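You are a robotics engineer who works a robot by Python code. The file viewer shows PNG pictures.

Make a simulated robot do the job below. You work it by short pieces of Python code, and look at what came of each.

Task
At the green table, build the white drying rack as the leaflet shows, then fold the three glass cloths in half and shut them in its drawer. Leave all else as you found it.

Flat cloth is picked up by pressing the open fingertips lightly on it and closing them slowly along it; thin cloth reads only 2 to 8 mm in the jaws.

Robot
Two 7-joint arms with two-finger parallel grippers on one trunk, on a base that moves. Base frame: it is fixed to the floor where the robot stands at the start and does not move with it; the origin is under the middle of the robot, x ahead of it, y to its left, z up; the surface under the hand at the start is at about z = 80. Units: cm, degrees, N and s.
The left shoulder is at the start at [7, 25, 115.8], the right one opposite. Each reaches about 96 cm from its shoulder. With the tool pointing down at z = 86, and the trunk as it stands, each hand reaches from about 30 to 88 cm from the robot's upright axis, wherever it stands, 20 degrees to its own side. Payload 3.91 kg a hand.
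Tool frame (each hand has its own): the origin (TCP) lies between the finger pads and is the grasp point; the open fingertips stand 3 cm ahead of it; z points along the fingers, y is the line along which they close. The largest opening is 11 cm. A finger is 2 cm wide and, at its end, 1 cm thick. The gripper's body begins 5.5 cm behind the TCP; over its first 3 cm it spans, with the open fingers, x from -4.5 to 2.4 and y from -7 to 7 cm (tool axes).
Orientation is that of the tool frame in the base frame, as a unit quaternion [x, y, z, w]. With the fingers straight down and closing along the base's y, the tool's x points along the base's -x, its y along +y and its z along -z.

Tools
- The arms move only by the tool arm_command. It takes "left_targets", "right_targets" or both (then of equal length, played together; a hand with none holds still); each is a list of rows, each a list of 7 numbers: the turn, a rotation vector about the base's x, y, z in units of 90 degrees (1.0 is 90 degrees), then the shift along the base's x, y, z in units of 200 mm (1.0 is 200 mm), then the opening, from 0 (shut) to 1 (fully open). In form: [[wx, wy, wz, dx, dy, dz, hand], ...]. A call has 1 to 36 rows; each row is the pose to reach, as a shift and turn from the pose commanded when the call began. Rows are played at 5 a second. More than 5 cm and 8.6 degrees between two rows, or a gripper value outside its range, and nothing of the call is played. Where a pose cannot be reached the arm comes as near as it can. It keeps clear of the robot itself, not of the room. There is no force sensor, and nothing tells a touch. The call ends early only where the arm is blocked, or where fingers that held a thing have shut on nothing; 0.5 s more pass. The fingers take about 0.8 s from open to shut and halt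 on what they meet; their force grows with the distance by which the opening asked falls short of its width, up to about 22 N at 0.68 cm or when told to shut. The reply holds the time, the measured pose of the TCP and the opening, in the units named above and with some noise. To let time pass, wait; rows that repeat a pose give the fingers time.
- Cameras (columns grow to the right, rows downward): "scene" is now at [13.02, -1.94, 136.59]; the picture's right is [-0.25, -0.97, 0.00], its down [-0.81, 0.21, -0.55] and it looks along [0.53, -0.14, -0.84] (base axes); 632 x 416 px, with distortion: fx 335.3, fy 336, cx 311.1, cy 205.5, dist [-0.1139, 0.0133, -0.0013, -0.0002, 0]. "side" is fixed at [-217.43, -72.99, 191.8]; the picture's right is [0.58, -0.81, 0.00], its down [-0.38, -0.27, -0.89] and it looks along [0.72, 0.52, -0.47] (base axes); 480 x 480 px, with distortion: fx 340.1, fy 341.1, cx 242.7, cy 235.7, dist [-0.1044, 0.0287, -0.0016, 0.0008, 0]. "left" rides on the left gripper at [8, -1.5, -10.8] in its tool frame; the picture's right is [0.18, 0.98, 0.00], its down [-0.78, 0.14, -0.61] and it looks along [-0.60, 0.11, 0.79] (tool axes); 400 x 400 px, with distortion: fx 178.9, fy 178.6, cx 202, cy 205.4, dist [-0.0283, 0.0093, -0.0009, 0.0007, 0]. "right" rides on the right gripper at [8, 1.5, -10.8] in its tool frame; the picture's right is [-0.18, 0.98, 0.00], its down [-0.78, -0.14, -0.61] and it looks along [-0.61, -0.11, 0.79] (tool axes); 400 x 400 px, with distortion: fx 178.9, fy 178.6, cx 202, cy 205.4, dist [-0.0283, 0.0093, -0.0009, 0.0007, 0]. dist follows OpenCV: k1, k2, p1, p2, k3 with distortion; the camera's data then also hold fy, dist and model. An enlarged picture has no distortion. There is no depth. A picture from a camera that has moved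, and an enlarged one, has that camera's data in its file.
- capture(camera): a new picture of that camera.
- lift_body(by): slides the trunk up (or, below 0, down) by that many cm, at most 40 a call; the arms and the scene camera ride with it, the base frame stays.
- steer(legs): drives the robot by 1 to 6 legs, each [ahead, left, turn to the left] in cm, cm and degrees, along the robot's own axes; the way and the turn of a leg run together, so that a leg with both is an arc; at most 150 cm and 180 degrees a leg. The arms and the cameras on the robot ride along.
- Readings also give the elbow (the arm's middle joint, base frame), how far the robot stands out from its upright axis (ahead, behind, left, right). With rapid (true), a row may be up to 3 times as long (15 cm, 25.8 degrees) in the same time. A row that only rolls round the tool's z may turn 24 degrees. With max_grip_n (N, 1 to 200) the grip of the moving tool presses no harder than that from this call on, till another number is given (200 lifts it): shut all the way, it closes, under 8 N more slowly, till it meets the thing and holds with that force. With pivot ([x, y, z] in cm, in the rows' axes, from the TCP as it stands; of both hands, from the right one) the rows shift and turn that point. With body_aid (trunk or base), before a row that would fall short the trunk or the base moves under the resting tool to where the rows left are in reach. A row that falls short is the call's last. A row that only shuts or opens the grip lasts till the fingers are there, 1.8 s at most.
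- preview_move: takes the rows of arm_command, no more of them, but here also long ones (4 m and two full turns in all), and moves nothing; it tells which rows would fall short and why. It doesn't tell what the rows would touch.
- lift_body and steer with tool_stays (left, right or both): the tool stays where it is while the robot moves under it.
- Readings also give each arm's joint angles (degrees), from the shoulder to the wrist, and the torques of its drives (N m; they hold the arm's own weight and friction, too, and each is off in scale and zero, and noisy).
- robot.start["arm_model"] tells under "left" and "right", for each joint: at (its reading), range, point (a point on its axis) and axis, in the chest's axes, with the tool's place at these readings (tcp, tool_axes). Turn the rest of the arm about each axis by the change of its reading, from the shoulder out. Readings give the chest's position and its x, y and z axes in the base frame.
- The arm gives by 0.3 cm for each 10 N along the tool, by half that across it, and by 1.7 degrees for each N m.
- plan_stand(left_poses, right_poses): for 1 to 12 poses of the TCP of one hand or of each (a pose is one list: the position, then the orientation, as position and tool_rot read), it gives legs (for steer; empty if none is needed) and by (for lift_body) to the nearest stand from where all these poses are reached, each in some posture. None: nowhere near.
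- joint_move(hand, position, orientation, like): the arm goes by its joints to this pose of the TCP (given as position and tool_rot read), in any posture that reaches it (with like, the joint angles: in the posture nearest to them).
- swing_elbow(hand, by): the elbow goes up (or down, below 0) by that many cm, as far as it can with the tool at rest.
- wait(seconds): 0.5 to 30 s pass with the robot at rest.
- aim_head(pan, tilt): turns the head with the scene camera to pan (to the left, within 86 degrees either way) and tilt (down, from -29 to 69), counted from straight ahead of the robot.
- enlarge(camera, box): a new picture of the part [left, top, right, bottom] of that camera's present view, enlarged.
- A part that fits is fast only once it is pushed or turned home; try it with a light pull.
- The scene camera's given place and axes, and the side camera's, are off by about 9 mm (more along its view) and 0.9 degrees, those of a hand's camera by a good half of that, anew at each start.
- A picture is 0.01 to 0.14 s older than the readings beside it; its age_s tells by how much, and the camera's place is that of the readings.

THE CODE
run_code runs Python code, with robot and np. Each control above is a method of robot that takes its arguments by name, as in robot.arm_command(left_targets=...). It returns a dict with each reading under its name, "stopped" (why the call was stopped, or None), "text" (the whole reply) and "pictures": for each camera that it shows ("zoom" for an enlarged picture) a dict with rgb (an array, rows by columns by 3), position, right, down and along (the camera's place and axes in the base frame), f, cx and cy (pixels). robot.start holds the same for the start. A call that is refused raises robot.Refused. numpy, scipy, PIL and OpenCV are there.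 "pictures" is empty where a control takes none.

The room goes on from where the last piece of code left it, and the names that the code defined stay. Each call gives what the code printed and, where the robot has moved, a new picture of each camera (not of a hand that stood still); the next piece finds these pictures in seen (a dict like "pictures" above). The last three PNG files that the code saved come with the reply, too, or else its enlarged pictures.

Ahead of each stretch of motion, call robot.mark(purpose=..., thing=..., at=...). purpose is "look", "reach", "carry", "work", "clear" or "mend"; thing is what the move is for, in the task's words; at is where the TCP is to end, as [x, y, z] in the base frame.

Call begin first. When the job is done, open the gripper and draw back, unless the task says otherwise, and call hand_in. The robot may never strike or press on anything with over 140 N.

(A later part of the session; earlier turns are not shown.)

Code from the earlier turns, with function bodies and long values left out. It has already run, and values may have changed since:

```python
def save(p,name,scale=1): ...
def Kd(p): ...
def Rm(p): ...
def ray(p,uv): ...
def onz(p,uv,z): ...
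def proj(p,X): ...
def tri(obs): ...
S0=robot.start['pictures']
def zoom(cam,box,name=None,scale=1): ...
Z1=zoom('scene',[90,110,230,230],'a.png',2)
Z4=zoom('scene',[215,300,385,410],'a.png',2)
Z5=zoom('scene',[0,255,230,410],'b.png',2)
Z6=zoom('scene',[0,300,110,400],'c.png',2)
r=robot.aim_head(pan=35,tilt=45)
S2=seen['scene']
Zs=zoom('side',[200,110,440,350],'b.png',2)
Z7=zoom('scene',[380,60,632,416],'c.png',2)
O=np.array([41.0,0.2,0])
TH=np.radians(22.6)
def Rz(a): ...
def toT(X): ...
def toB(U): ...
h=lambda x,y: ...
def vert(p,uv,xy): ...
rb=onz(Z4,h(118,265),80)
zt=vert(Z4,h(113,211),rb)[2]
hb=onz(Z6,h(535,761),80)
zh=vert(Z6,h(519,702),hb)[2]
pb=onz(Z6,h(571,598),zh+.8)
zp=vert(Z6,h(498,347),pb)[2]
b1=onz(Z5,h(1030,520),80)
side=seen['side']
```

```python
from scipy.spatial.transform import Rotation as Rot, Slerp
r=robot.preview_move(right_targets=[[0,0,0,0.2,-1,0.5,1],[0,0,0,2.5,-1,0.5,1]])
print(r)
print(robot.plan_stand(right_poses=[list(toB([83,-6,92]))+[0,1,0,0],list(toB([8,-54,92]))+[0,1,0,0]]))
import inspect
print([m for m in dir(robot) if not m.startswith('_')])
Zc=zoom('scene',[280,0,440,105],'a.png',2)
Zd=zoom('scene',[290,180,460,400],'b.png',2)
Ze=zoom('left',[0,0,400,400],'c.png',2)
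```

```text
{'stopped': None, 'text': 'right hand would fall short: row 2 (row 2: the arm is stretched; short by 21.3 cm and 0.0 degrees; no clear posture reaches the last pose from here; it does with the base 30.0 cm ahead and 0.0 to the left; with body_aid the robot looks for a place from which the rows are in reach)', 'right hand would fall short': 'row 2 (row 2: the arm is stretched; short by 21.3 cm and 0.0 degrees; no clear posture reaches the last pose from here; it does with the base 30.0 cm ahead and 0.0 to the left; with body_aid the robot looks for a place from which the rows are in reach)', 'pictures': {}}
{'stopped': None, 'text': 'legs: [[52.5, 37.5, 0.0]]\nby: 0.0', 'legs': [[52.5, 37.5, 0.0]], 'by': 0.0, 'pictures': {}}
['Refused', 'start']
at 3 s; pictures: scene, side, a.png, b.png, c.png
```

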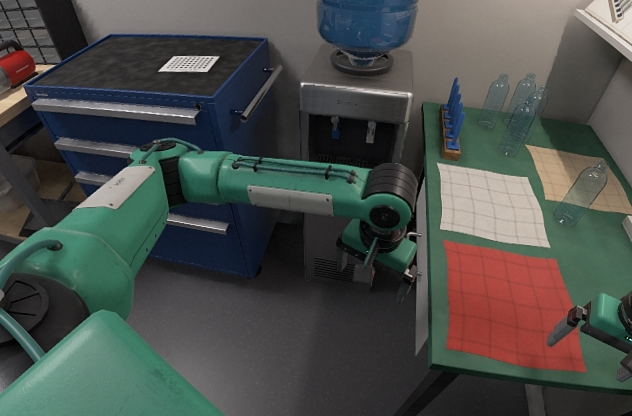

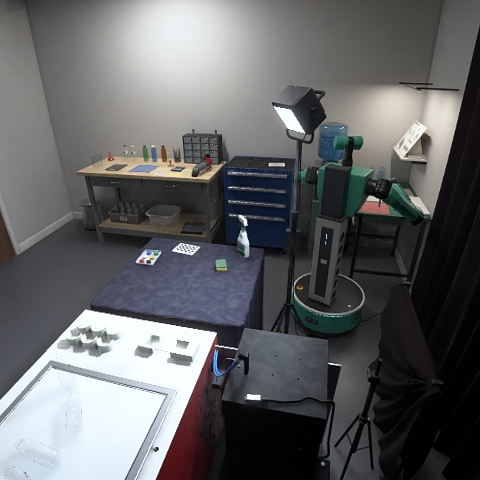

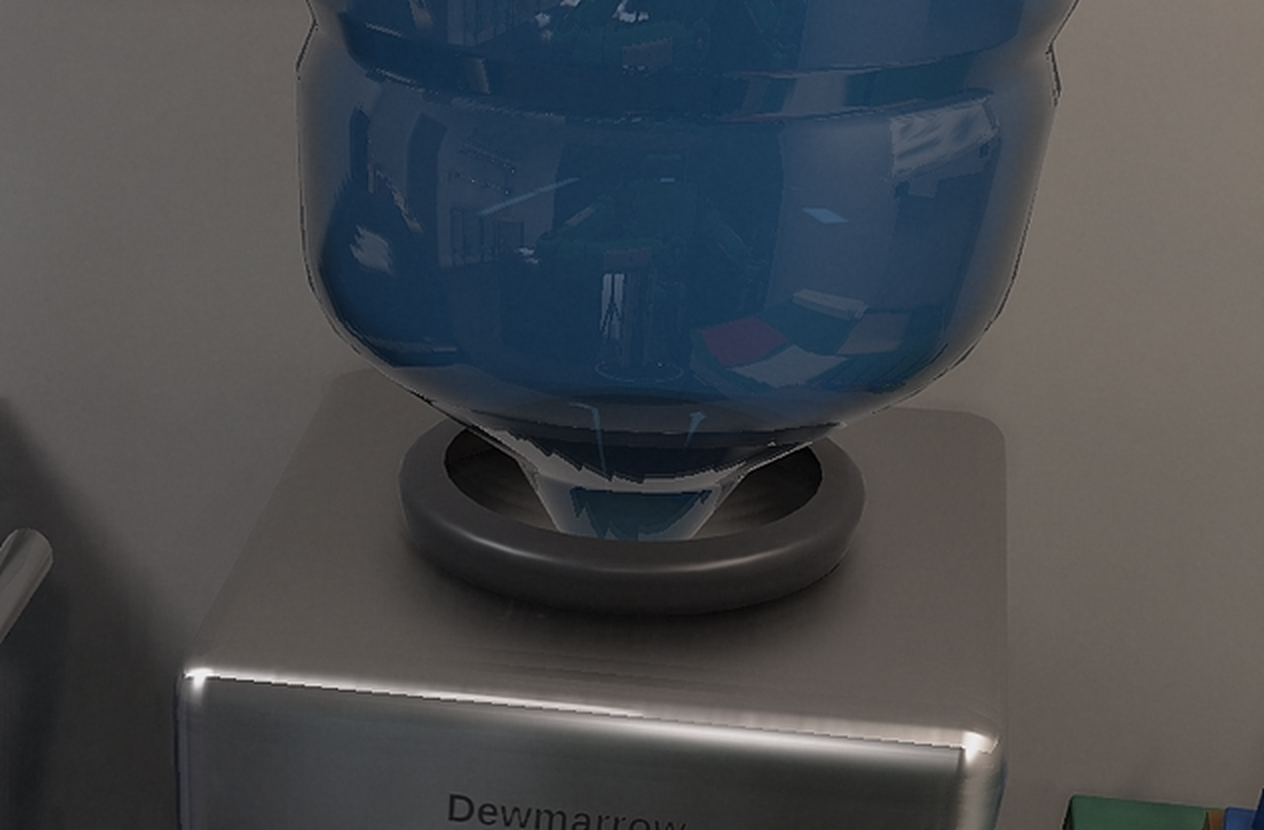

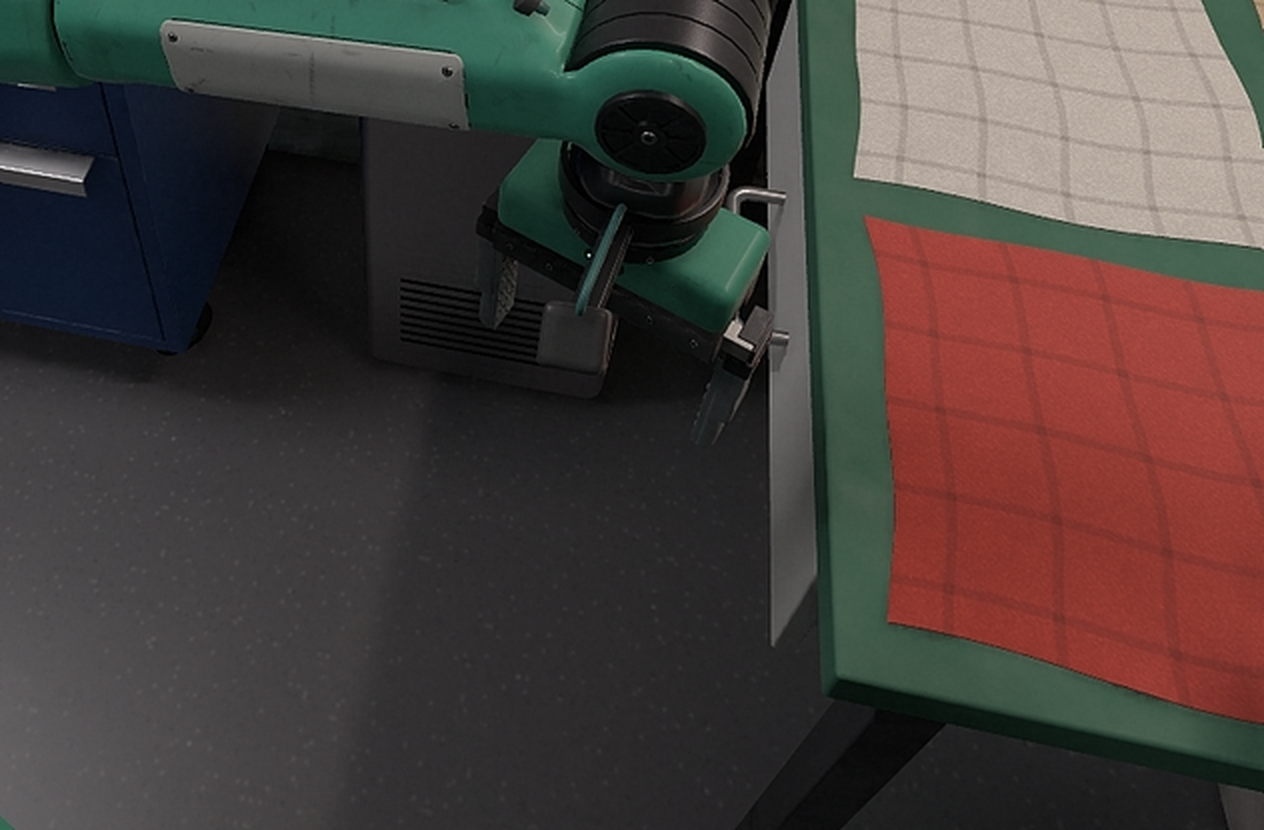

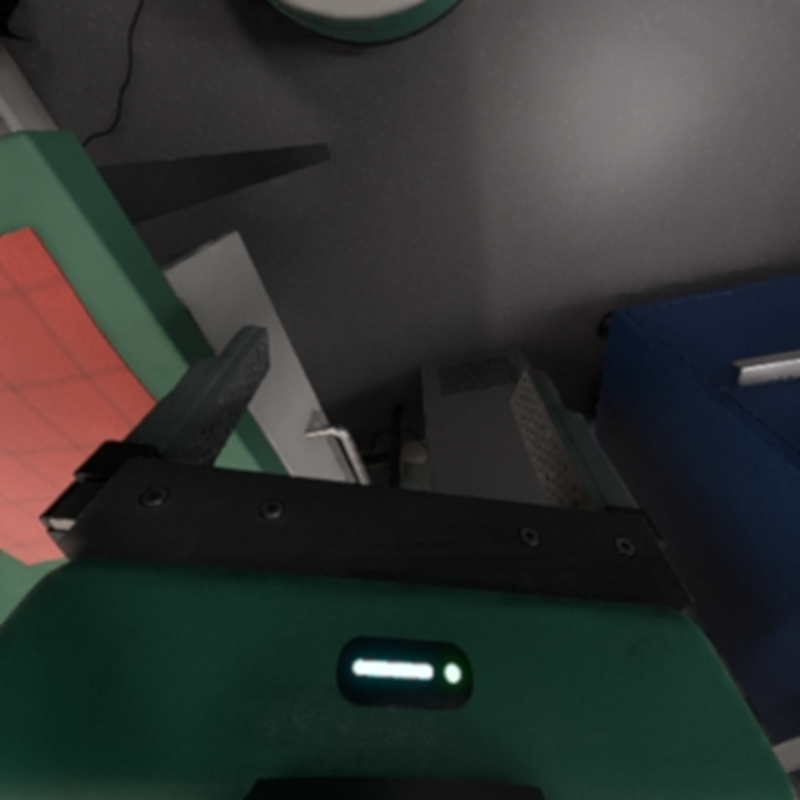

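```python
ZL0=zoom('left',[0,50,200,250],'a.png',2.5)
ZR0=zoom('right',[0,100,220,320],'b.png',2.5)
save(S0['scene'],'c.png',2)
```

```text
at 3 s; pictures: a.png, b.png, c.png
```

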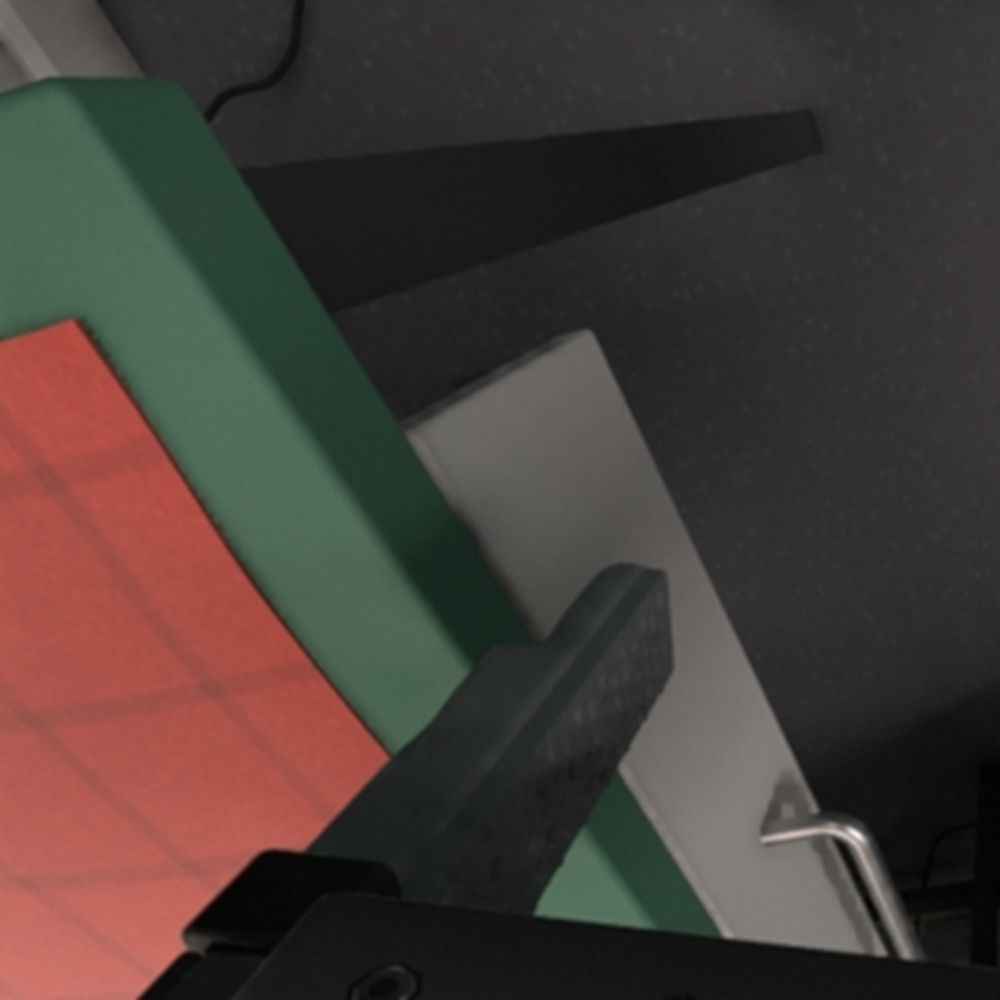

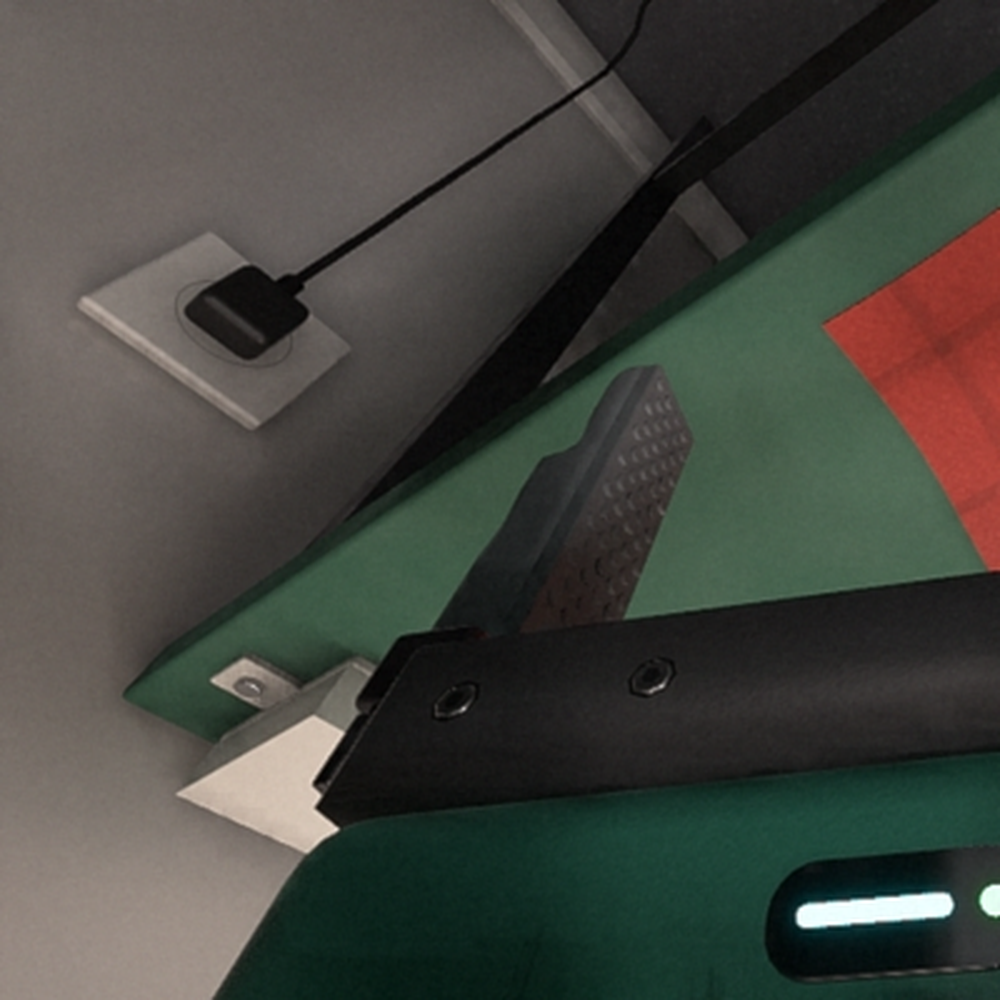

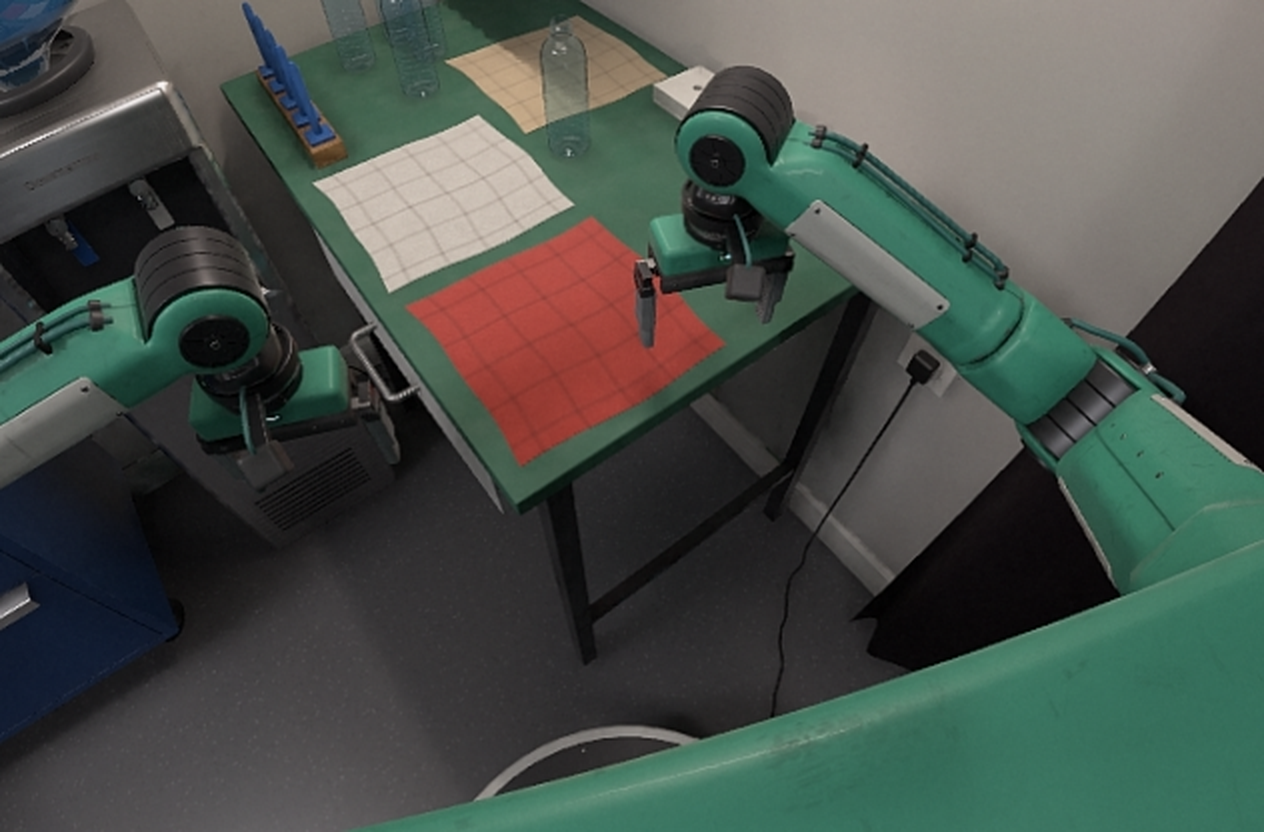

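```python
from scipy.optimize import least_squares
def sc(s): return lambda x,y:((x+.5)/s-.5,(y+.5)/s-.5)
h=sc(2); h25=sc(2.5)
OBS=[]  # cam, group, pic, uv, name, sigma(px)
def add(cam,grp,p,f,d,sig=0.7):
    for n,uv in d.items(): OBS.append((cam,grp,p,f(*uv),n,sig))
add('scene','h0',S0['scene'],h,dict(red1=(407,306),red2=(593,217),red3=(725,343),red4=(522,465),w1=(313,183),w2=(478,115),w3=(574,205),w4=(388,292),t1=(446,62),t2=(577,16),t3=(667,76),t4=(526,132),cl=(221,86),cn=(517,503),tip1=(283,65),tip5=(245,4),leg=(586,663),cool_r=(165,88)),0.6)
add('scene','h1',Z5,h,dict(cl=(21,497),cf=(958,104),w1=(257,781),w2=(803,473),w3=(1042,682),t1=(731,343),t2=(1056,188),t3=(1257,295),t4=(924,501),red2=(1088,707),hold1=(292,725),tip1=(267,448),tip5=(167,284)),1.0)
add('scene','h1',Z4,h,dict(t3=(165,161),cr=(1139,561),rk1=(113,211),rk3=(1036,476)),1.0)
add('scene','h2',Z7,h,dict(cn=(737,658),cl=(714,122),cf=(1093,157),red1=(756,399),red2=(1006,442),red3=(1103,700),red4=(769,623),w1=(742,245),w2=(938,271),w3=(991,418),w4=(749,376),t1=(934,205),t2=(1124,221),t3=(1215,350),t4=(980,319),hold1=(755,236),rk1=(1189,354),tip1=(799,143),tip5=(787,70)),0.7)
add('scene','h2',Zd,h,dict(cn=(832,683),red4=(888,623),red1=(863,216),w4=(854,179),dr0=(774,647),hd1=(786,340),hd2=(783,199)),1.0)
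add('scene','h2',Zc,h,dict(cool_r=(974,743)),4)
add('scene','h0',S0['scene'],h,dict(hd1=(414,390),hd2=(373,326)),1)
add('left','L0',ZL0,h25,dict(cn=(57,82),red4=(77,319),dr0=(590,332),hd1=(765,835)),1.5)
add('right','R0',ZR0,h25,dict(red3=(821,324),cr=(123,695),rk3=(176,795)),1.0)
add('side','sd',Zs,h,dict(cr=(914,434),red3=(742,417),leg=(578,689)),1.0); OBS.pop()
ONTABLE={'red1':.15,'red2':.15,'red3':.15,'red4':.15,'w1':.15,'w2':.15,'w3':.15,'w4':.15,'t1':.15,'t2':.15,'t3':.15,'t4':.15,'cl':-.1,'cn':-.1,'cf':-.1,'cr':-.1,'hold1':0}
TOOLOBS=[]  # cam,pic,uv,(pos,quat),local pt,sigma
st=robot.start
TOOLOBS+= [('left','L0',ZL0,h25(671,620),(st['left_position'],st['left_tool_rot']),(0,-5.5,3),3),
 ('right','R0',ZR0,h25(677,402),(st['right_position'],st['right_tool_rot']),(0,-5.5,3),3),
 ('right','R0',S0['right'],(271,166),(st['right_position'],st['right_tool_rot']),(0,5.5,3),1.5),
 ('left','L0',Ze,h(513,388),(st['left_position'],st['left_tool_rot']),(0,5.5,3),1.5)]
CAL={c:np.zeros(6) for c in ['scene','left','right','side']}
def corr(p,e,g=None):
    q=dict(p); R=Rm(p); R2=R@Rot.from_rotvec(np.radians(e[3:])).as_matrix(); pos=np.array(p['position'])+R@e[:3]
    if g is not None:
        pos=pos+g[:3]; R2=Rot.from_rotvec(np.radians(g[3:])).as_matrix()@R2
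    q['position']=pos; q['right'],q['down'],q['along']=R2.T; return q
def fproj(p,X):
    c=(np.array(X,float)-p['position'])@Rm(p); x,y=c[...,0]/c[...,2],c[...,1]/c[...,2]
    if 'dist' in p:
        k1,k2,p1,p2,_=p['dist']; r2=x*x+y*y; d=1+k1*r2+k2*r2*r2
        x,y=x*d+2*p1*x*y+p2*(r2+2*x*x),y*d+p1*(r2+2*y*y)+2*p2*x*y
    return np.stack([p['f']*x+p['cx'],p.get('fy',p['f'])*y+p['cy']],-1)
def BA(verbose=True):
    global PT,GRP,ZT
    cams=list(CAL); names=sorted({o[4] for o in OBS}); grps=sorted({o[1] for o in OBS})
    X0=[]
    for n in names:
        ob=[(o[2],o[3]) for o in OBS if o[4]==n]
        X0.append(onz(ob[0][0],ob[0][1],80) if n in ONTABLE else tri(ob)[0])
    x0=np.r_[np.concatenate([CAL[c] for c in cams]),np.zeros(6*len(grps)),np.ravel(X0),80.]
    def unpack(x):
        E={c:x[6*i:6*i+6] for i,c in enumerate(cams)}; k=6*len(cams)
        G={g:x[k+6*i:k+6*i+6] for i,g in enumerate(grps)}; k+=6*len(grps)
        P={n:x[k+3*i:k+3*i+3] for i,n in enumerate(names)}; return E,G,P,x[-1]
    def f(x):
        E,G,P,zt=unpack(x); r=[]; cache={}
        for cam,g,p,uv,n,s in OBS:
            if id(p) not in cache: cache[id(p)]=corr(p,E[cam],G[g])
            r+=list((fproj(cache[id(p)],P[n])-uv)/s)
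        for cam,g,p,uv,(tp,tq),loc,s in TOOLOBS:
            r+=list((fproj(corr(p,E[cam]),np.array(tp)+Rot.from_quat(tq).apply(loc))-uv)/s)
        for c in cams: r+=list(E[c]/(np.array([.5,.5,.8,.55,.55,.55])*(1 if c in('scene','side') else .55)))
        for g in grps: r+=list(G[g]/(np.array([.25,.25,.25,.3,.3,.3]) if g[0] in 'LR' else np.array([.04,.04,.04,.06,.06,.06])))
        for n in names:
            if n in ONTABLE: r.append((P[n][2]-zt-ONTABLE[n])/.1)
        r.append((zt-80)/1.)
        return np.array(r)
    s=least_squares(f,x0,loss='soft_l1'); E,GRP,PT,ZT=unpack(s.x); CAL.update(E)
    if verbose:
        print('cost',s.cost,'zt',ZT); print(E); print(GRP)
        rr=s.fun[:2*len(OBS)].reshape(-1,2)
        print([(o[1],o[4],x.round(1)) for o,x in zip(OBS,rr) if np.abs(x).max()>2]); print(s.fun[2*len(OBS):2*len(OBS)+2*len(TOOLOBS)])
BA()
for n in PT: print(n,toT(PT[n]))
```

```text
cost 38.80390177630531 zt 79.30816129848036
{'scene': array([ 0.91,  0.04,  1.77,  0.04, -0.06,  0.26]), 'left': array([ 0.38, -0.17,  0.23, -0.04, -0.12,  0.02]), 'right': array([-0.32,  0.35,  0.1 , -0.09, -0.23,  0.22]), 'side': array([-0.03,  0.03, -0.07, -0.15, -0.07,  0.32])}
{'L0': array([-0.16, -0.13, -0.1 , -0.17, -0.04, -0.24]), 'R0': array([ 0.03,  0.23,  0.05,  0.06, -0.03, -0.12]), 'h0': array([-0.01, -0.01, -0.01, -0.  ,  0.02, -0.01]), 'h1': array([ 0.01,  0.  , -0.  ,  0.  , -0.02,  0.01]), 'h2': array([ 0.  ,  0.  ,  0.01, -0.  , -0.01,  0.01]), 'sd': array([-0.,  0., -0.,  0.,  0., -0.])}
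[('h0', 'tip1', array([ 7. , -0.6])), ('h2', 't2', array([0.2, 4.1]))]
[ 0.47  0.48 -0.46 -0.5  -0.38  0.92  0.15 -0.34]
cf [ 93.85 -61.87  79.21]
cl [93.52 -0.85 79.2 ]
cn [ 0.63 -0.81 79.21]
cool_r [63.09  7.11 95.73]
cr [  0.87 -61.63  79.22]
dr0 [ 7.29 -1.07 65.13]
hd1 [25.01 -0.75 70.65]
hd2 [34.82 -0.32 73.19]
hold1 [59.89 -5.6  79.31]
leg [-27.75   8.03 141.18]
red1 [28.84 -3.82 79.45]
red2 [ 28.16 -29.1   79.45]
red3 [  3.11 -28.61  79.44]
red4 [ 3.67 -3.31 79.47]
rk1 [ 44.18 -51.73  81.61]
rk3 [  4.33 -60.13  82.21]
t1 [ 73.37 -32.54  79.46]
t2 [ 72.95 -57.98  79.45]
t3 [ 47.71 -57.51  79.45]
t4 [ 48.21 -32.08  79.46]
tip1 [62.87 -7.8  92.71]
tip5 [85.43 -8.44 92.87]
w1 [57.19 -3.69 79.47]
w2 [ 56.58 -29.09  79.46]
w3 [ 31.36 -28.61  79.45]
w4 [32.03 -3.26 79.47]
at 3 s; pictures: none, as the robot has not moved
```

```python
OBS[:]=[o for o in OBS if o[4]!='leg' and not (o[4]=='tip1' and o[1]=='h0') and not (o[4]=='t2' and o[1]=='h2')]
BA(False); print(ZT,CAL)
C=lambda p,cam='scene':corr(p,CAL[cam])
z4,z5,z6,z7=C(Z4),C(Z5),C(Z6),C(Z7)
rb=onz(z4,h(118,265),ZT); zt=vert(z4,h(113,211),rb)[2]; print('rack top',zt)
for uv in [(113,211),(267,110),(1036,476),(264,195),(394,261),(537,333),(692,412),(864,498)]: print(toT(onz(z4,h(*uv),zt)))
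print('hole dia',np.linalg.norm(onz(z4,h(846,498),zt)-onz(z4,h(883,498),zt)))
hb=onz(z6,h(535,761),ZT); zh=vert(z6,h(519,702),hb)[2]; print('holder top',zh)
for uv in [(519,702),(681,613),(334,345)]: print(toT(onz(z6,h(*uv),zh)))
for uv in [(495,606),(524,653),(653,591),(622,544),(571,598)]: print('fl',toT(onz(z6,h(*uv),zh+.7)))
pb=onz(z6,h(571,596),zh+.7); zp=vert(z6,h(498,347),pb)[2]; print('tip',zp)
for uv in [(498,347),(455,278),(417,215),(382,158),(349,105)]: print(toT(onz(z6,h(*uv),zp)))
b1=onz(z5,h(1030,519),ZT+.4); zb=vert(z5,h(1001,259),b1)[2]; print('bottle',toT(b1),zb)
for uv in [(1001,259),(610,186),(441,147),(581,77),(657,104)]: print(toT(onz(z5,h(*uv),zb)))
for uv in [(1125,237),(945,107),(891,60),(955,54),(981,79)]: print('z7',toT(onz(z7,h(*uv),zb)))
a=vert(z5,h(955,340),b1);b=vert(z5,h(1066,325),b1); print('dia',np.linalg.norm(a-b))
zc=C(Zc)
print('cooler',[toT(onz(zc,h(*uv),96)) for uv in [(180,675),(998,740),(1004,420),(632,520)]])
print('cab',[toT(onz(C(S2),h(*uv),95)) for uv in [(427,194),(48,170),(535,77)]],toT(onz(z7,h(357,155),90)))
print('drawer',toT(PT['dr0']),toT(PT['hd1']),toT(PT['hd2']))
def onplane(p,uv,P0,n):
    o,v=ray(p,uv); return o+v*np.dot(np.array(P0)-o,n)/np.dot(v,n)
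nV=Rz(TH)[:,1]; nU=Rz(TH)[:,0]
s0=C(S0['scene'])
for uv in [(414,390),(373,326),(315,233),(502,512)]: print(toT(onplane(s0,h(*uv),toB([0,-1,0]),nV)))
print('shelf',[toT(onz(C(Z1),h(*uv),115.2)) for uv in [(742,818),(1172,696),(172,650)]])
```

```text
79.29668681845308 {'scene': array([ 0.88,  0.06,  1.79,  0.03, -0.04,  0.26]), 'left': array([ 0.38, -0.17,  0.24, -0.04, -0.12,  0.02]), 'right': array([-0.32,  0.35,  0.1 , -0.08, -0.23,  0.23]), 'side': array([-0.03,  0.04, -0.07, -0.15, -0.07,  0.32])}
rack top 81.975325530406
[ 43.69 -51.41  81.98]
[ 43.74 -60.43  81.98]
[  4.37 -60.34  81.98]
[ 39.24 -55.9   81.98]
[ 31.62 -55.87  81.98]
[ 23.99 -55.87  81.98]
[ 16.44 -55.83  81.98]
[  8.88 -55.86  81.98]
hole dia 1.3195340322176405
holder top 81.73517539686057
[59.67 -5.64 81.74]
[ 59.72 -10.    81.74]
[87.91 -6.37 81.74]
fl [64.38 -6.23 82.44]
fl [61.04 -6.22 82.44]
fl [60.69 -9.61 82.44]
fl [64.2  -9.66 82.44]
fl [62.66 -7.86 82.44]
tip 92.71515289093452
[62.77 -7.87 92.72]
[68.52 -8.01 92.72]
[74.23 -8.19 92.72]
[79.86 -8.35 92.72]
[85.56 -8.5  92.72]
bottle [ 41.41 -34.74  79.7 ] 96.9614646621445
[ 41.31 -34.93  96.96]
[ 67.73 -25.7   96.96]
[ 81.9  -21.5   96.96]
[ 85.74 -30.79  96.96]
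[ 76.92 -32.07  96.96]
z7 [ 41.89 -35.12  96.96]
z7 [ 67.75 -24.96  96.96]
z7 [ 81.65 -21.17  96.96]
z7 [ 85.71 -30.66  96.96]
z7 [ 77.5  -31.87  96.96]
dia 5.797594229806565
cooler [array([62.67, 36.73, 96.  ]), array([63.53,  6.17, 96.  ]), array([95.49,  5.87, 96.  ]), array([80.78, 21.34, 96.  ])]
cab [array([53.01, 58.51, 95.  ]), array([ 53.44, 129.41,  95.  ]), array([100.4 ,  58.51,  95.  ])] [52.32 50.15 90.  ]
drawer [ 7.28 -1.08 65.11] [25.   -0.76 70.62] [34.8  -0.33 73.18]
[30.17 -1.   64.05]
[40.5  -1.   67.35]
[56.13 -1.   72.94]
[ 7.82 -1.   65.02]
shelf [array([ 48.88, -41.51, 115.2 ]), array([ 48.12, -62.75, 115.2 ]), array([ 95.47, -39.9 , 115.2 ])]
at 3 s; pictures: none, as the robot has not moved
```

```python
AM=robot.start['arm_model']
def rotm(a,t):
    x,y,z=a; K=np.array([[0,-z,y],[z,0,-x],[-y,x,0]]); return np.eye(3)+np.sin(t)*K+(1-np.cos(t))*K@K
class Arm:
    def __init__(s,n):
        m=AM[n]; s.n=n; s.at=np.array(m['at']); s.lo,s.hi=np.array(m['range']).T; s.P=np.array(m['point']); s.A=np.array(m['axis']); s.A/=np.linalg.norm(s.A,axis=1)[:,None]
        s.tcp=np.array(m['tcp']); s.R0=Rot.from_matrix(np.array(m['tool_axes']).T).as_matrix()
    def fk(s,q):
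        R=np.eye(3);t=np.zeros(3);P=[];A=[]
        for i in range(7):
            P.append(R@s.P[i]+t);A.append(R@s.A[i])
            Ri=rotm(s.A[i],np.radians(q[i]-s.at[i])); t=t+R@(s.P[i]-Ri@s.P[i]); R=R@Ri
        return R@s.tcp+t,R@s.R0,np.array(P),np.array(A)
    def ik(s,p,R,q0,qpref=None,it=40,k=0.0):
        q=np.array(q0,float)
        for _ in range(it):
            x,Rx,P,A=s.fk(q); e=np.r_[p-x,20*Rot.from_matrix(R@Rx.T).as_rotvec()]
            J=np.r_[np.cross(A,x-P).T,20*A.T]
            if np.abs(e).max()<.01 and k==0: break
            W=np.ones(7)
            for _2 in range(3):
                Jw=J*W; Jp=Jw.T@np.linalg.inv(Jw@Jw.T+1.0*np.eye(6)); dq=np.degrees(Jp@e)
                if k: dq+=W*((np.eye(7)-np.linalg.pinv(Jw)@Jw)@(k*(qpref-q)))
                bad=((q>=s.hi-1e-6)&(dq>0))|((q<=s.lo+1e-6)&(dq<0))
                if not bad.any(): break
                W[bad]=0
            dq*=min(1,15/max(np.abs(dq).max(),1e-9)); q=np.clip(q+dq,s.lo,s.hi)
        x,Rx,P,A=s.fk(q); return q,np.linalg.norm(np.r_[p-x,20*Rot.from_matrix(R@Rx.T).as_rotvec()])
    def manifold(s,p,R,n=14,seed=0):
        rg=np.random.default_rng(seed); out=[]
        for i in range(n):
            q,e=s.ik(p,R,s.lo+(s.hi-s.lo)*(.1+.8*rg.random(7)),it=60)
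            if e<.1: out.append(q)
        return out
ARM={n:Arm(n) for n in ('left','right')}
for n in ARM:
    x,R,P,A=ARM[n].fk(ARM[n].at); print(n,np.linalg.norm(P[3]-P[1]),np.linalg.norm(P[5]-P[3]),np.linalg.norm(x-P[5]))
    x,R,P,A=ARM[n].fk(np.zeros(7)); print(x,R,P,A,sep='\n')
def toolR(az,tilt,roll=0):
    # table axes. az: heading of the tool (deg from +u); tilt: from straight down; roll 0: camera below/behind
    R=np.diag([-1.,1,-1]); return Rz(np.radians(az))@rotm([0,1,0],-np.radians(tilt))@R@Rz(np.radians(roll))
print(toolR(0,45),toolR(-90,90))
```

```text
left 40.05378633787323 37.053422244105874 19.00026315607234
[  6.94  25.   -95.94]
[[-1.  0.  0.]
 [ 0.  1. -0.]
 [-0. -0. -1.]]
[[  6.58  17.44   0.06]
 [  6.58  25.     0.06]
 [  6.62  25.   -11.94]
 [  8.72  25.   -39.94]
 [  6.77  25.   -51.78]
 [  6.87  25.   -76.94]
 [  6.89  25.   -82.44]]
[[ 0. -1.  0.]
 [ 1.  0.  0.]
 [-0.  0.  1.]
 [ 0. -1.  0.]
 [-0.  0.  1.]
 [-0. -1.  0.]
 [-0.  0.  1.]]
right 40.03951797911658 37.059812465796426 19.00027368223942
[  6.92 -24.99 -95.93]
[[-1.  0.  0.]
 [ 0.  1.  0.]
 [-0.  0. -1.]]
[[  6.58 -17.44   0.06]
 [  6.58 -25.     0.06]
 [  6.62 -25.   -11.93]
 [  8.72 -25.   -39.92]
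 [  6.76 -25.   -51.77]
 [  6.86 -25.   -76.93]
 [  6.87 -24.99 -82.43]]
[[ 0. -1.  0.]
 [-1.  0. -0.]
 [ 0. -0. -1.]
 [ 0. -1.  0.]
 [ 0. -0. -1.]
 [ 0. -1. -0.]
 [ 0.  0. -1.]]
[[-0.71  0.    0.71]
 [ 0.    1.    0.  ]
 [-0.71  0.   -0.71]] [[-0.  1.  0.]
 [ 0.  0. -1.]
 [-1.  0. -0.]]
at 3 s; pictures: none, as the robot has not moved
```

```python
import warnings; warnings.filterwarnings('ignore')
R00=np.diag([-1.,1,-1]); LO=ARM['right'].lo; HI=ARM['right'].hi
PHI=np.radians(np.arange(-180,180,5.))
def aik(side,p,R,phi=PHI):
    "chest frame. returns q (2n,7) for both wrist branches, ok, E, W.  phi=0: elbow down, >0 outward"
    sg=1 if side=='left' else -1
    S=np.array([6.58,25*sg,0.06]); W=p-19*R[:,2]; d=np.linalg.norm(W-S)
    a=np.hypot(40,2);b=np.hypot(37,2); c=(d*d-a*a-b*b)/(2*a*b)
    if c>1 or c<-1: return None
    q4=np.arccos(c)+np.arctan2(2,40)+np.arctan2(2,37)
    R4=rotm([0,-1,0],q4); E0=np.array([2,0,-40.]); W0=E0+R4@np.array([-2,0,-37.])
    n0=W0/d; e0=E0-n0*(E0@n0); e0/=np.linalg.norm(e0); B0=np.array([n0,e0,np.cross(n0,e0)]).T
    n=(W-S)/d; dn=np.array([0,0,-1.])+n*n[2]; dn/=np.linalg.norm(dn); ou=np.cross(n,dn)*sg
    e=np.outer(np.cos(phi),dn)+np.outer(np.sin(phi),ou)
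    B=np.stack([np.tile(n,(len(phi),1)),e,np.cross(n,e)],-1); R3=B@B0.T
    ea=Rot.from_matrix(R3).as_euler('YXZ',degrees=True)
    qa=np.c_[-ea[:,0],sg*ea[:,1],sg*ea[:,2]]
    qb=np.c_[qa[:,0]+180,180-qa[:,1],qa[:,2]+180]; qb=(qb+180)%360-180
    va=np.minimum(qa-LO[:3],HI[:3]-qa).min(1); vb=np.minimum(qb-LO[:3],HI[:3]-qb).min(1)
    qs=np.where((va>=vb)[:,None],qa,qb)
    Rw=np.transpose(R3@R4,(0,2,1))@R@R00.T
    ew=Rot.from_matrix(Rw).as_euler('ZYZ',degrees=True)
    w1=np.c_[sg*ew[:,0],-ew[:,1],sg*ew[:,2]]; w2=np.c_[w1[:,0]+180,-w1[:,1],w1[:,2]+180]; w2=(w2+180)%360-180
    q=np.r_[np.c_[qs,np.full(len(phi),np.degrees(q4)),w1],np.c_[qs,np.full(len(phi),np.degrees(q4)),w2]]
    E=np.tile(S+R3@E0,(2,1)); return q,np.minimum(q-LO,HI-q).min(1),E,W,S
for n in ARM:
    q,m,E,W,S=aik(n,ARM[n].tcp,ARM[n].R0); i=np.abs(q-ARM[n].at).sum(1).argmin(); print(q[i],ARM[n].at,E[i],np.degrees(PHI[i%len(PHI)]),i//len(PHI))
BOX=dict(table=((0.6,-61.7,76),(93.7,-.8,79.3)),wall=((-200,-99,0),(200,-62.5,300)),wall2=((95.5,-99,0),(200,200,300)),shelf=((48.5,-63,111),(95.5,-40,145)),
 cooler=((62.3,5.5,0),(96,37,96.5)),jug=((66.5,7.5,96),(95,35.5,145)),cab=((48.5,58,0),(96,130,96)),cabh=((50,48.5,87),(96,59,93)),rack=((4.3,-60.4,79),(43.8,-51.4,82)))
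BOT=[(41.5,-35),(67.7,-25.4),(81.8,-21.3),(77.2,-32),(85.7,-30.7)]
def botbox(b): return ((b[0]-2.8,b[1]-2.8,79),(b[0]+2.8,b[1]+2.8,97))
def dbox(X,boxes):
    d=np.full(X.shape[:-1],99.)
    for lo,hi in boxes: d=np.minimum(d,np.linalg.norm(np.maximum(np.maximum(lo-X,X-np.array(hi)),0),axis=-1))
    return d
def c2t(stand):
    u,v,hd,z=stand; return Rz(np.radians(hd)),np.array([u,v,z])
def evalpose(side,stand,pT,RT,boxes):
    Rc,tc=c2t(stand); o=aik(side,Rc.T@(np.array(pT)-tc),Rc.T@RT)
    if o is None: return None
    q,m,E,W,S=o; E=E@Rc.T+tc; W=Rc@W+tc; S=Rc@S+tc; t=np.linspace(0,1,9)[None,:,None]
    up=S+(E[:,None]-S)*t; fo=E[:,None]+(W-E[:,None])*t
    cl=np.minimum((dbox(up,boxes)-7.5).min(1),(dbox(fo,boxes)-np.linspace(7.5,5,9)).min(1))
    return q,m,cl,E
def rng(side,stand,pT,RT,boxes,mm=3,mc=1):
    o=evalpose(side,stand,pT,RT,boxes)
    if o is None: return 'far'
    q,m,cl,E=o; n=len(PHI); out=[]
    for b in (0,1):
        ok=(m[b*n:(b+1)*n]>mm); ok2=ok&(cl[b*n:(b+1)*n]>mc); ph=np.degrees(PHI)
        if ok.any():
            s='b%d lim[%d,%d]'%(b,ph[ok].min(),ph[ok].max())
            if ok2.any():
                i=b*n+np.where(ok2)[0][np.abs(ph[ok2]-55).argmin()]; s+=' free[%d,%d] q=%s'%(ph[ok2].min(),ph[ok2].max(),np.round(q[i]).astype(int))
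            out.append(s)
    return ' | '.join(out)
HOLES=[(39.24,-55.9),(31.62,-55.87),(24.0,-55.87),(16.44,-55.83),(8.88,-55.86)]
PEGS=[(62.77,-7.87),(68.5,-8.0),(74.2,-8.2),(79.9,-8.35),(85.55,-8.5)]
B0=list(BOX.values())
def report(stand,tilt=30):
    print(stand)
    bx=B0+[botbox(b) for b in BOT]
    for p in (PEGS[0],PEGS[4]): print('peg',p,rng('right',stand,[*p,90],toolR(0,tilt),bx))
    for p in (HOLES[0],HOLES[4]): print('hole',p,rng('right',stand,[*p,90],toolR(-90,tilt),bx))
    for i,az in ((0,-50),(1,-15),(2,-5),(3,-20),(4,-20)):
        for roll in (180,0): print('bot',i,roll,rng('right',stand,[*BOT[i],88.5 if roll else 91.5],toolR(az,90,roll),B0))
    for p in (HOLES[0],HOLES[4]):
        for roll in (0,180): print('put',p,roll,rng('right',stand,[*p,91.5 if roll==0 else 88.5],toolR(-90,90,roll),B0))
report((17,29,-25,120))
```

```text
[ 62.87  42.4  -73.94 119.14  71.06 -97.13  72.98] [ 62.35  42.33 -73.57 119.13  70.92 -97.38  72.89] [ 34.27  50.55 -13.51] 75.0 0
[  41.55   34.79  -39.73  110.59   56.55 -116.15   50.32] [  42.05   35.47  -40.83  110.58   57.4  -115.34   50.89] [ 30.   -46.77 -24.05] 50.0 0
(17, 29, -25, 120)
peg (62.77, -7.87) b0 lim[-20,130] free[-20,130] q=[ 40  36 -49 115  39 -84  32] | b1 lim[29,130] free[35,130] q=[  40   36  -49  115 -141   84 -148]
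peg (85.55, -8.5) b0 lim[-14,140] free[-14,140] q=[ 61  14 -58  68  45 -70  19] | b1 lim[40,140] free[40,140] q=[  61   14  -58   68 -135   70 -161]
hole (39.24, -55.9) b0 lim[-150,170] free[-150,170] q=[ 18  55  -4  88  28 -90  62] | b1 lim[-150,170] free[-150,170] q=[  18   55   -4   88 -152   90 -118]
hole (8.88, -55.86) b0 lim[-175,175] free[-175,175] q=[-33  46  55 102  37 -83  38] | b1 lim[-175,170] free[-175,170] q=[ -33   46   55  102 -143   83 -142]
bot 0 180 b0 lim[-119,130] free[-119,130] q=[-22  37   0 118 -56 -42 -91] | b1 lim[-119,130] free[-119,130] q=[-22  37   0 118 124  42  89]
bot 0 0 b0 lim[-125,125] free[-125,125] q=[-22  39   2 122 -49 -43  84] | b1 lim[-125,125] free[-125,125] q=[-22  39   2 122 131  43 -96]
bot 1 180 b0 lim[-29,130] free[50,130] q=[ 18  39 -35  97 -49 -21 -89] | b1 lim[-29,130] free[50,130] q=[ 18  39 -35  97 131  21  91]
bot 1 0 b0 lim[-29,130] free[45,130] q=[ 19  40 -34 100 -39 -23  82] | b1 lim[-29,130] free[45,130] q=[ 19  40 -34 100 141  23 -98]
bot 2 180 b0 lim[-35,135] free[-35,135] q=[ 38  28 -50  74 -65 -12 -69] | b1 lim[-35,135] free[-35,135] q=[ 38  28 -50  74 115  12 111]
bot 2 0 b0 lim[-29,135] free[-29,135] q=[ 39  29 -49  78 -47 -13  94] | b1 lim[-29,135] free[-29,135] q=[ 39  29 -49  78 133  13 -86]
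bot 3 180 b0 lim[-135,135] free[-135,135] q=[ 35  33 -43  75 -56 -20 -78] | b1 lim[-40,135] free[-40,135] q=[ 35  33 -43  75 124  20 102]
bot 3 0 b0 lim[-135,135] free[-135,135] q=[ 36  34 -42  79 -45 -21  92] | b1 lim[-40,135] free[-40,135] q=[ 36  34 -42  79 135  21 -88]
bot 4 180 b0 lim[-140,140] free[-140,140] q=[ 46  23 -51  57 -66 -19 -65] | b1 lim[-130,140] free[-130,140] q=[ 46  23 -51  57 114  19 115]
bot 4 0 b0 lim[-140,140] free[-140,140] q=[ 47  25 -50  61 -54 -20 104] | b1 lim[-45,140] free[-45,140] q=[ 47  25 -50  61 126  20 -76]
put (39.24, -55.9) 0 b0 lim[-135,130] free[-135,130] q=[  5  45  -7  92 -44 -71  88] | b1 lim[-135,95] free[-135,95] q=[  5  45  -7  92 136  71 -92]
put (39.24, -55.9) 180 b0 lim[-135,135] free[-135,135] q=[  5  43  -8  89 -47 -70 -88] | b1 lim[-135,100] free[-135,100] q=[  5  43  -8  89 133  70  92]
put (8.88, -55.86) 0 b0 lim[-145,165] free[-145,165] q=[-34  28  44 106 -43 -38  84] | b1 lim[-135,150] free[-135,150] q=[-34  28  44 106 137  38 -96]
put (8.88, -55.86) 180 b0 lim[-180,175] free[-180,175] q=[-33  27  41 102 -49 -36 -90] | b1 lim[-130,155] free[-130,155] q=[-33  27  41 102 131  36  90]
at 3 s; pictures: none, as the robot has not moved
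```

```python
print('leg',toT(onz(s0,h(586,663),0)),toT(onz(s0,h(597,658),0)),toT(onz(C(ZL0,'left'),h25(812,110),0)),toT(onz(C(ZL0,'left'),h25(822,150),0)))
RT=Rz(TH)
LAST=dict(robot.start); CMD={}
def upd(r):
    LAST.update({k:v for k,v in r.items() if k!='pictures'}); return r
def meas(side): return np.array(LAST[side+'_position'],float),Rot.from_quat(LAST[side+'_tool_rot']).as_matrix()
def measT(side): p,R=meas(side); return toT(p),RT.T@R
def sync(side,g=None):
    p,R=meas(side); CMD[side]=[p,R,CMD[side][2] if (g is None and side in CMD) else (1. if g is None else g)]
for s_ in ('left','right'): sync(s_,1.)
def cmdT(side): return toT(CMD[side][0]),RT.T@CMD[side][1],CMD[side][2]
def standT():
    x,y,hd=LAST['robot x, y, heading']; c=toT(LAST['chest position']); return (c[0],c[1],hd-np.degrees(TH),c[2])
def show(side='right'):
    p,R=measT(side); pc,Rc,g=cmdT(side)
    print(side,'t',LAST['t'],'p',p,'err',p-pc,'rot err',np.degrees(Rot.from_matrix(R@Rc.T).as_rotvec()),'gap',LAST[side+'_finger_gap'],'elbow',toT(LAST[side+'_elbow']),'q',np.round(LAST[side+'_joint angles']),'tau',LAST[side+'_joint torques'],'chest z',LAST['chest position'][2],'stopped',LAST['stopped'])
def plan(side,wps,v=4.0,w=7.5,blend=3.0,ease=2,start=None,n=None):
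    "wps: (posT,RT or None,grip or None[,speed]) -> list of (p,R,g), at most v cm and w deg a row, corners rounded"
    p,R,g=start or cmdT(side); P=[p];Q=[R];G=[g];T=[0.]
    for wp in wps:
        p2=P[-1] if wp[0] is None else np.array(wp[0],float); R2=Q[-1] if wp[1] is None else wp[1]; g2=G[-1] if wp[2] is None else wp[2]
        vv=wp[3] if len(wp)>3 else v
        rv=np.degrees(Rot.from_matrix(Q[-1].T@R2).as_rotvec())
        T.append(T[-1]+max(np.linalg.norm(p2-P[-1])/vv,np.linalg.norm(rv)/w,abs(g2-G[-1])/.3,1e-3)); P.append(p2);Q.append(R2);G.append(g2)
    T=np.array(T);P=np.array(P); sl=Slerp(T,Rot.from_matrix(np.array(Q)))
    k=20; pad=int(ease*k); tt=np.r_[np.zeros(pad),np.linspace(0,T[-1],max(2,int(np.ceil(T[-1]*k)))),np.full(pad,T[-1])]
    X=np.c_[[np.interp(tt,T,P[:,i]) for i in range(3)]].T; ker=np.ones(pad+1)/(pad+1)
    f=lambda a:np.convolve(a,ker,'valid'); X=np.c_[[f(X[:,i]) for i in range(3)]].T; ts=np.clip(f(tt),0,T[-1])
    N=n or int(np.ceil((len(ts)-1)/k-1e-6)); idx=np.round(np.linspace(0,len(ts)-1,N+1)[1:]).astype(int)
    return [(X[i],sl(ts[i]).as_matrix(),float(np.clip(np.interp(ts[i],T,G),0,1))) for i in idx]
def rows(side,poses):
    p0,R0,_=CMD[side]
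    return [[float(x) for x in (*(Rot.from_matrix(RT@R@R0.T).as_rotvec()/(np.pi/2)),*((toB(p)-p0)/20),g)] for p,R,g in poses]
def play(right=None,left=None,**kw):
    d={k:list(v) for k,v in (('right',right),('left',left)) if v}
    N=max(len(v) for v in d.values())
    for v in d.values(): v+= [v[-1]]*(N-len(v))
    for i in range(0,N,36):
        r=upd(robot.arm_command(**{k+'_targets':rows(k,v[i:i+36]) for k,v in d.items()},**kw))
        for k,v in d.items(): p,R,g=v[i:i+36][-1]; CMD[k]=[toB(p),RT@R,g]
        if r['stopped'] or 'short' in r['text']:
            print('!!',r['text']); 
            for k in d: sync(k)
            break
    return r
def preview(side,poses):
    k=int(np.ceil(len(poses)/36)); ps=poses[::-1][::k][::-1]
    return robot.preview_move(**{side+'_targets':rows(side,ps)})['text']
def grid(a,b,c): return np.array(np.meshgrid(a,b,c)).reshape(3,-1).T
def handpts(side,gap):
    cy=1.5 if side=='right' else -1.5; g=gap/2; an=np.radians(np.arange(0,360,30))
    d=dict(fing=np.r_[grid([-1,1],[-g-1,-g,g,g+1],[3,1]),grid([-1,1],[-g-1.7,-g,g,g+1.7],[0,-2.5,-5])],
     body=grid([-4.5,-1,2.4],np.linspace(-7.5,7.5,7),[-5.5,-8,-11]),cam=grid([6,10.2],[cy-2,cy+2],[-13,-9]),
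     wrist=np.concatenate([np.c_[r*np.cos(an),r*np.sin(an),np.full(12,z)] for r,z in((4.3,-12),(4.8,-15),(5.8,-19),(4.5,-23))]))
    return d
def check(side,poses,boxes,stand=None,phis=(30,90),held=None):
    best={}; stand=stand or standT(); ph=np.degrees(PHI); sel=np.where((ph>=phis[0]-.1)&(ph<=phis[1]+.1))[0]
    for i,(p,R,g) in enumerate(poses):
        d=handpts(side,11*g)
        if held is not None: d['held']=held
        for k,X in d.items():
            for bn,b in boxes.items():
                c=dbox(X@R.T+p,[b]).min()
                if c<best.get(k,(99,))[0]: best[k]=(round(float(c),1),bn,i)
        o=evalpose(side,stand,p,R,list(boxes.values()))
        if o is None: best['far']=i; continue
        c=o[2][sel].min()
        if c<best.get('arm',(99,))[0]: best['arm']=(round(float(c),1),int(ph[sel[o[2][sel].argmin()]]),i)
        m=o[1][sel].max()
        if m<best.get('lim',(999,))[0]: best['lim']=(round(float(m)),i)
    print(len(poses),'rows',best)
def mark(purpose,thing,pT): robot.mark(purpose=purpose,thing=thing,at=[round(float(x),1) for x in toB(pT)])
ST=(18,30.5,-25,115.8)
for qp in ([-40,18,-10,105,15,-62,20],[-45,15,-5,110,12,-62,10],[-35,15,-25,115,15,-75,30]):
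    x,R,P,A=ARM['left'].fk(np.array(qp,float)); Rc,tc=c2t(ST)
    pts=np.concatenate(list(handpts('left',11).values()))@R.T+x
    print(qp,x,R[:,2],'elbow',P[3],'T',Rc@x+tc,Rc@P[3]+tc,'clear',dbox(pts@Rc.T+tc,B0).min(),dbox(P[1:6]@Rc.T+tc,B0)-7.5)
```

```text
leg [ 1.98 -4.72  0.  ] [ 1.46 -7.01  0.  ] [ 1.51 -2.85  0.  ] [ 4.43 -2.96  0.  ]
[-40, 18, -10, 105, 15, -62, 20] [ 14.23  26.63 -68.15] [-0.02 -0.11 -0.99] elbow [-16.33  37.03 -30.51] T [42.15 48.62 47.65] [18.85 70.96 85.29] clear 2.598247490465795 [17.95 14.55 22.15 14.67  1.75]
[-45, 15, -5, 110, 12, -62, 10] [ 12.98  28.09 -65.8 ] [ 0.02 -0.07 -1.  ] elbow [-19.27  35.18 -28.8 ] T [41.64 50.47 50.  ] [15.41 70.53 87.  ] clear 1.706905244431482 [17.95 15.73 25.59 17.51  1.58]
[-35, 15, -25, 115, 15, -75, 30] [ 15.12  11.52 -60.9 ] [-0.1  -0.28 -0.95] elbow [-14.11  34.53 -32.88] T [36.57 34.55 54.9 ] [19.81 67.76 82.92] clear 14.125763425260383 [17.95 13.92 21.19 14.78 12.03]
at 3 s; pictures: none, as the robot has not moved
```

```python
qp=np.array([-50,14,-10,106,14,-58,14.]); x,R,P,A=ARM['left'].fk(qp); Rc,tc=c2t(ST)
pts=np.concatenate(list(handpts('left',11).values()))@R.T+x
print(x,R[:,2],P[3],dbox(pts@Rc.T+tc,B0).min(),dbox(P[1:6]@Rc.T+tc,B0)-7.5)
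Rn,tn=c2t(standT())
for t in np.linspace(0,1,6):
    xx,RR,PP,_=ARM['left'].fk(ARM['left'].at*(1-t)+qp*t); print(Rn@xx+tn,Rn@PP[3]+tn)
ch=np.array(LAST['chest position'])
robot.mark(purpose='clear',thing='left arm, out of the way of the water cooler',at=[round(float(a),1) for a in ch+x])
r=upd(robot.joint_move(hand='left',position=list(map(float,ch+x)),orientation=list(map(float,Rot.from_matrix(R).as_quat())),like=list(map(float,qp))))
sync('left'); show('left')
# right hand: pose that becomes the approach to the first peg after the drive
pA=np.array([50,-8,99.]); RA=toolR(0,30)
pN=Rn@(Rc.T@(pA-tc))+tn; RN=Rn@Rc.T@RA; print(pN)
ps=plan('right',[(pN,RN,0.45)])
BX=dict(BOX); BX.update({'b%d'%i:botbox(b) for i,b in enumerate(BOT)})
check('right',ps,BX); print(preview('right',ps))
mark('reach','first peg',pN); play(right=ps); show()
print(LAST['stands out'])
```

```text
[  4.31  23.14 -68.16] [-0.09 -0.16 -0.98] [-21.86  34.34 -26.55] 8.608026795108014 [17.95 16.72 28.3  21.85  7.74]
[12.04 12.05 87.14] [ 13.53  48.8  102.14]
[ 7.85  7.75 78.81] [ 7.22 48.15 91.14]
[ 3.35  6.86 70.5 ] [-3.41 49.17 82.86]
[-2.21 10.67 61.47] [-17.    51.32  79.21]
[-10.98  20.15  52.66] [-31.47  53.76  81.33]
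[-24.64  35.09  47.65] [-44.46  55.51  89.26]
left t 8.3 p [-24.65  35.09  47.59] err [0. 0. 0.] rot err [0. 0. 0.] gap 11.0 elbow [-44.39  55.74  89.3 ] q [-50.  14. -10. 106.  14. -58.  15.] tau [-8.56, 2.62, -1.29, 7.17, 0.39, -0.09, 0.04] chest z 115.8 stopped None
[ -4.03 -21.78  99.01]
8 rows {'fing': (5.7, 'table', 0), 'body': (14.2, 'table', 0), 'cam': (17.8, 'table', 0), 'wrist': (20.7, 'table', 0), 'arm': (5.0, 90, 7), 'lim': (4, 7)}
every row is in reach
!! t: 9.4
left_position: [4.79, 23.12, 47.59]
left_tool_rot: [-0.043, 0.994, -0.081, -0.052]
left_finger_gap: 11.0
left_joint angles: [-49.7, 14.4, -10.3, 106.0, 14.2, -58.0, 14.7]
left_joint torques: [-9.25, 2.64, -1.6, 7.31, 0.45, -0.11, -0.07]
left_elbow: [-21.32, 34.6, 89.21]
right_position: [52.19, -21.61, 89.19]
right_tool_rot: [-0.031, 0.999, 0.008, 0.035]
right_finger_gap: 8.0
right_joint angles: [44.6, 39.7, -44.6, 115.6, 60.0, -110.4, 51.7]
right_joint torques: [14.41, 6.31, 4.93, 3.81, -0.21, -0.02, -0.01]
right_elbow: [30.2, -49.52, 94.3]
right joints allow a turn about the tool's z of: [120.0, -230.0]
trunk travel left (down, up): [-59.3, 34.7]
robot x, y, heading: [0.01, -0.03, -0.1]
stands out: [57.0, 30.0, 41.0, 58.0]
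chest position: [0.17, -0.04, 115.79]
chest axes: [[1.0, 0.0, -0.0014], [0.0, 1.0, 0.0002], [0.0014, -0.0002, 1.0]]
head pan, tilt: [35.0, 45.0]
stopped in row 4 (right hand): the arm was blocked; the commanded pose is now the measured one
right t 9.4 p [  1.95 -24.44  89.19] err [0. 0. 0.] rot err [0. 0. 0.] gap 8.0 elbow [-29.08 -41.75  94.3 ] q [  45.   40.  -45.  116.   60. -110.   52.] tau [14.41, 6.31, 4.93, 3.81, -0.21, -0.02, -0.01] chest z 115.79 stopped stopped in row 4 (right hand): the arm was blocked; the commanded pose is now the measured one
[57.0, 30.0, 41.0, 58.0]
at 9 s; pictures: scene, right, left, side
```

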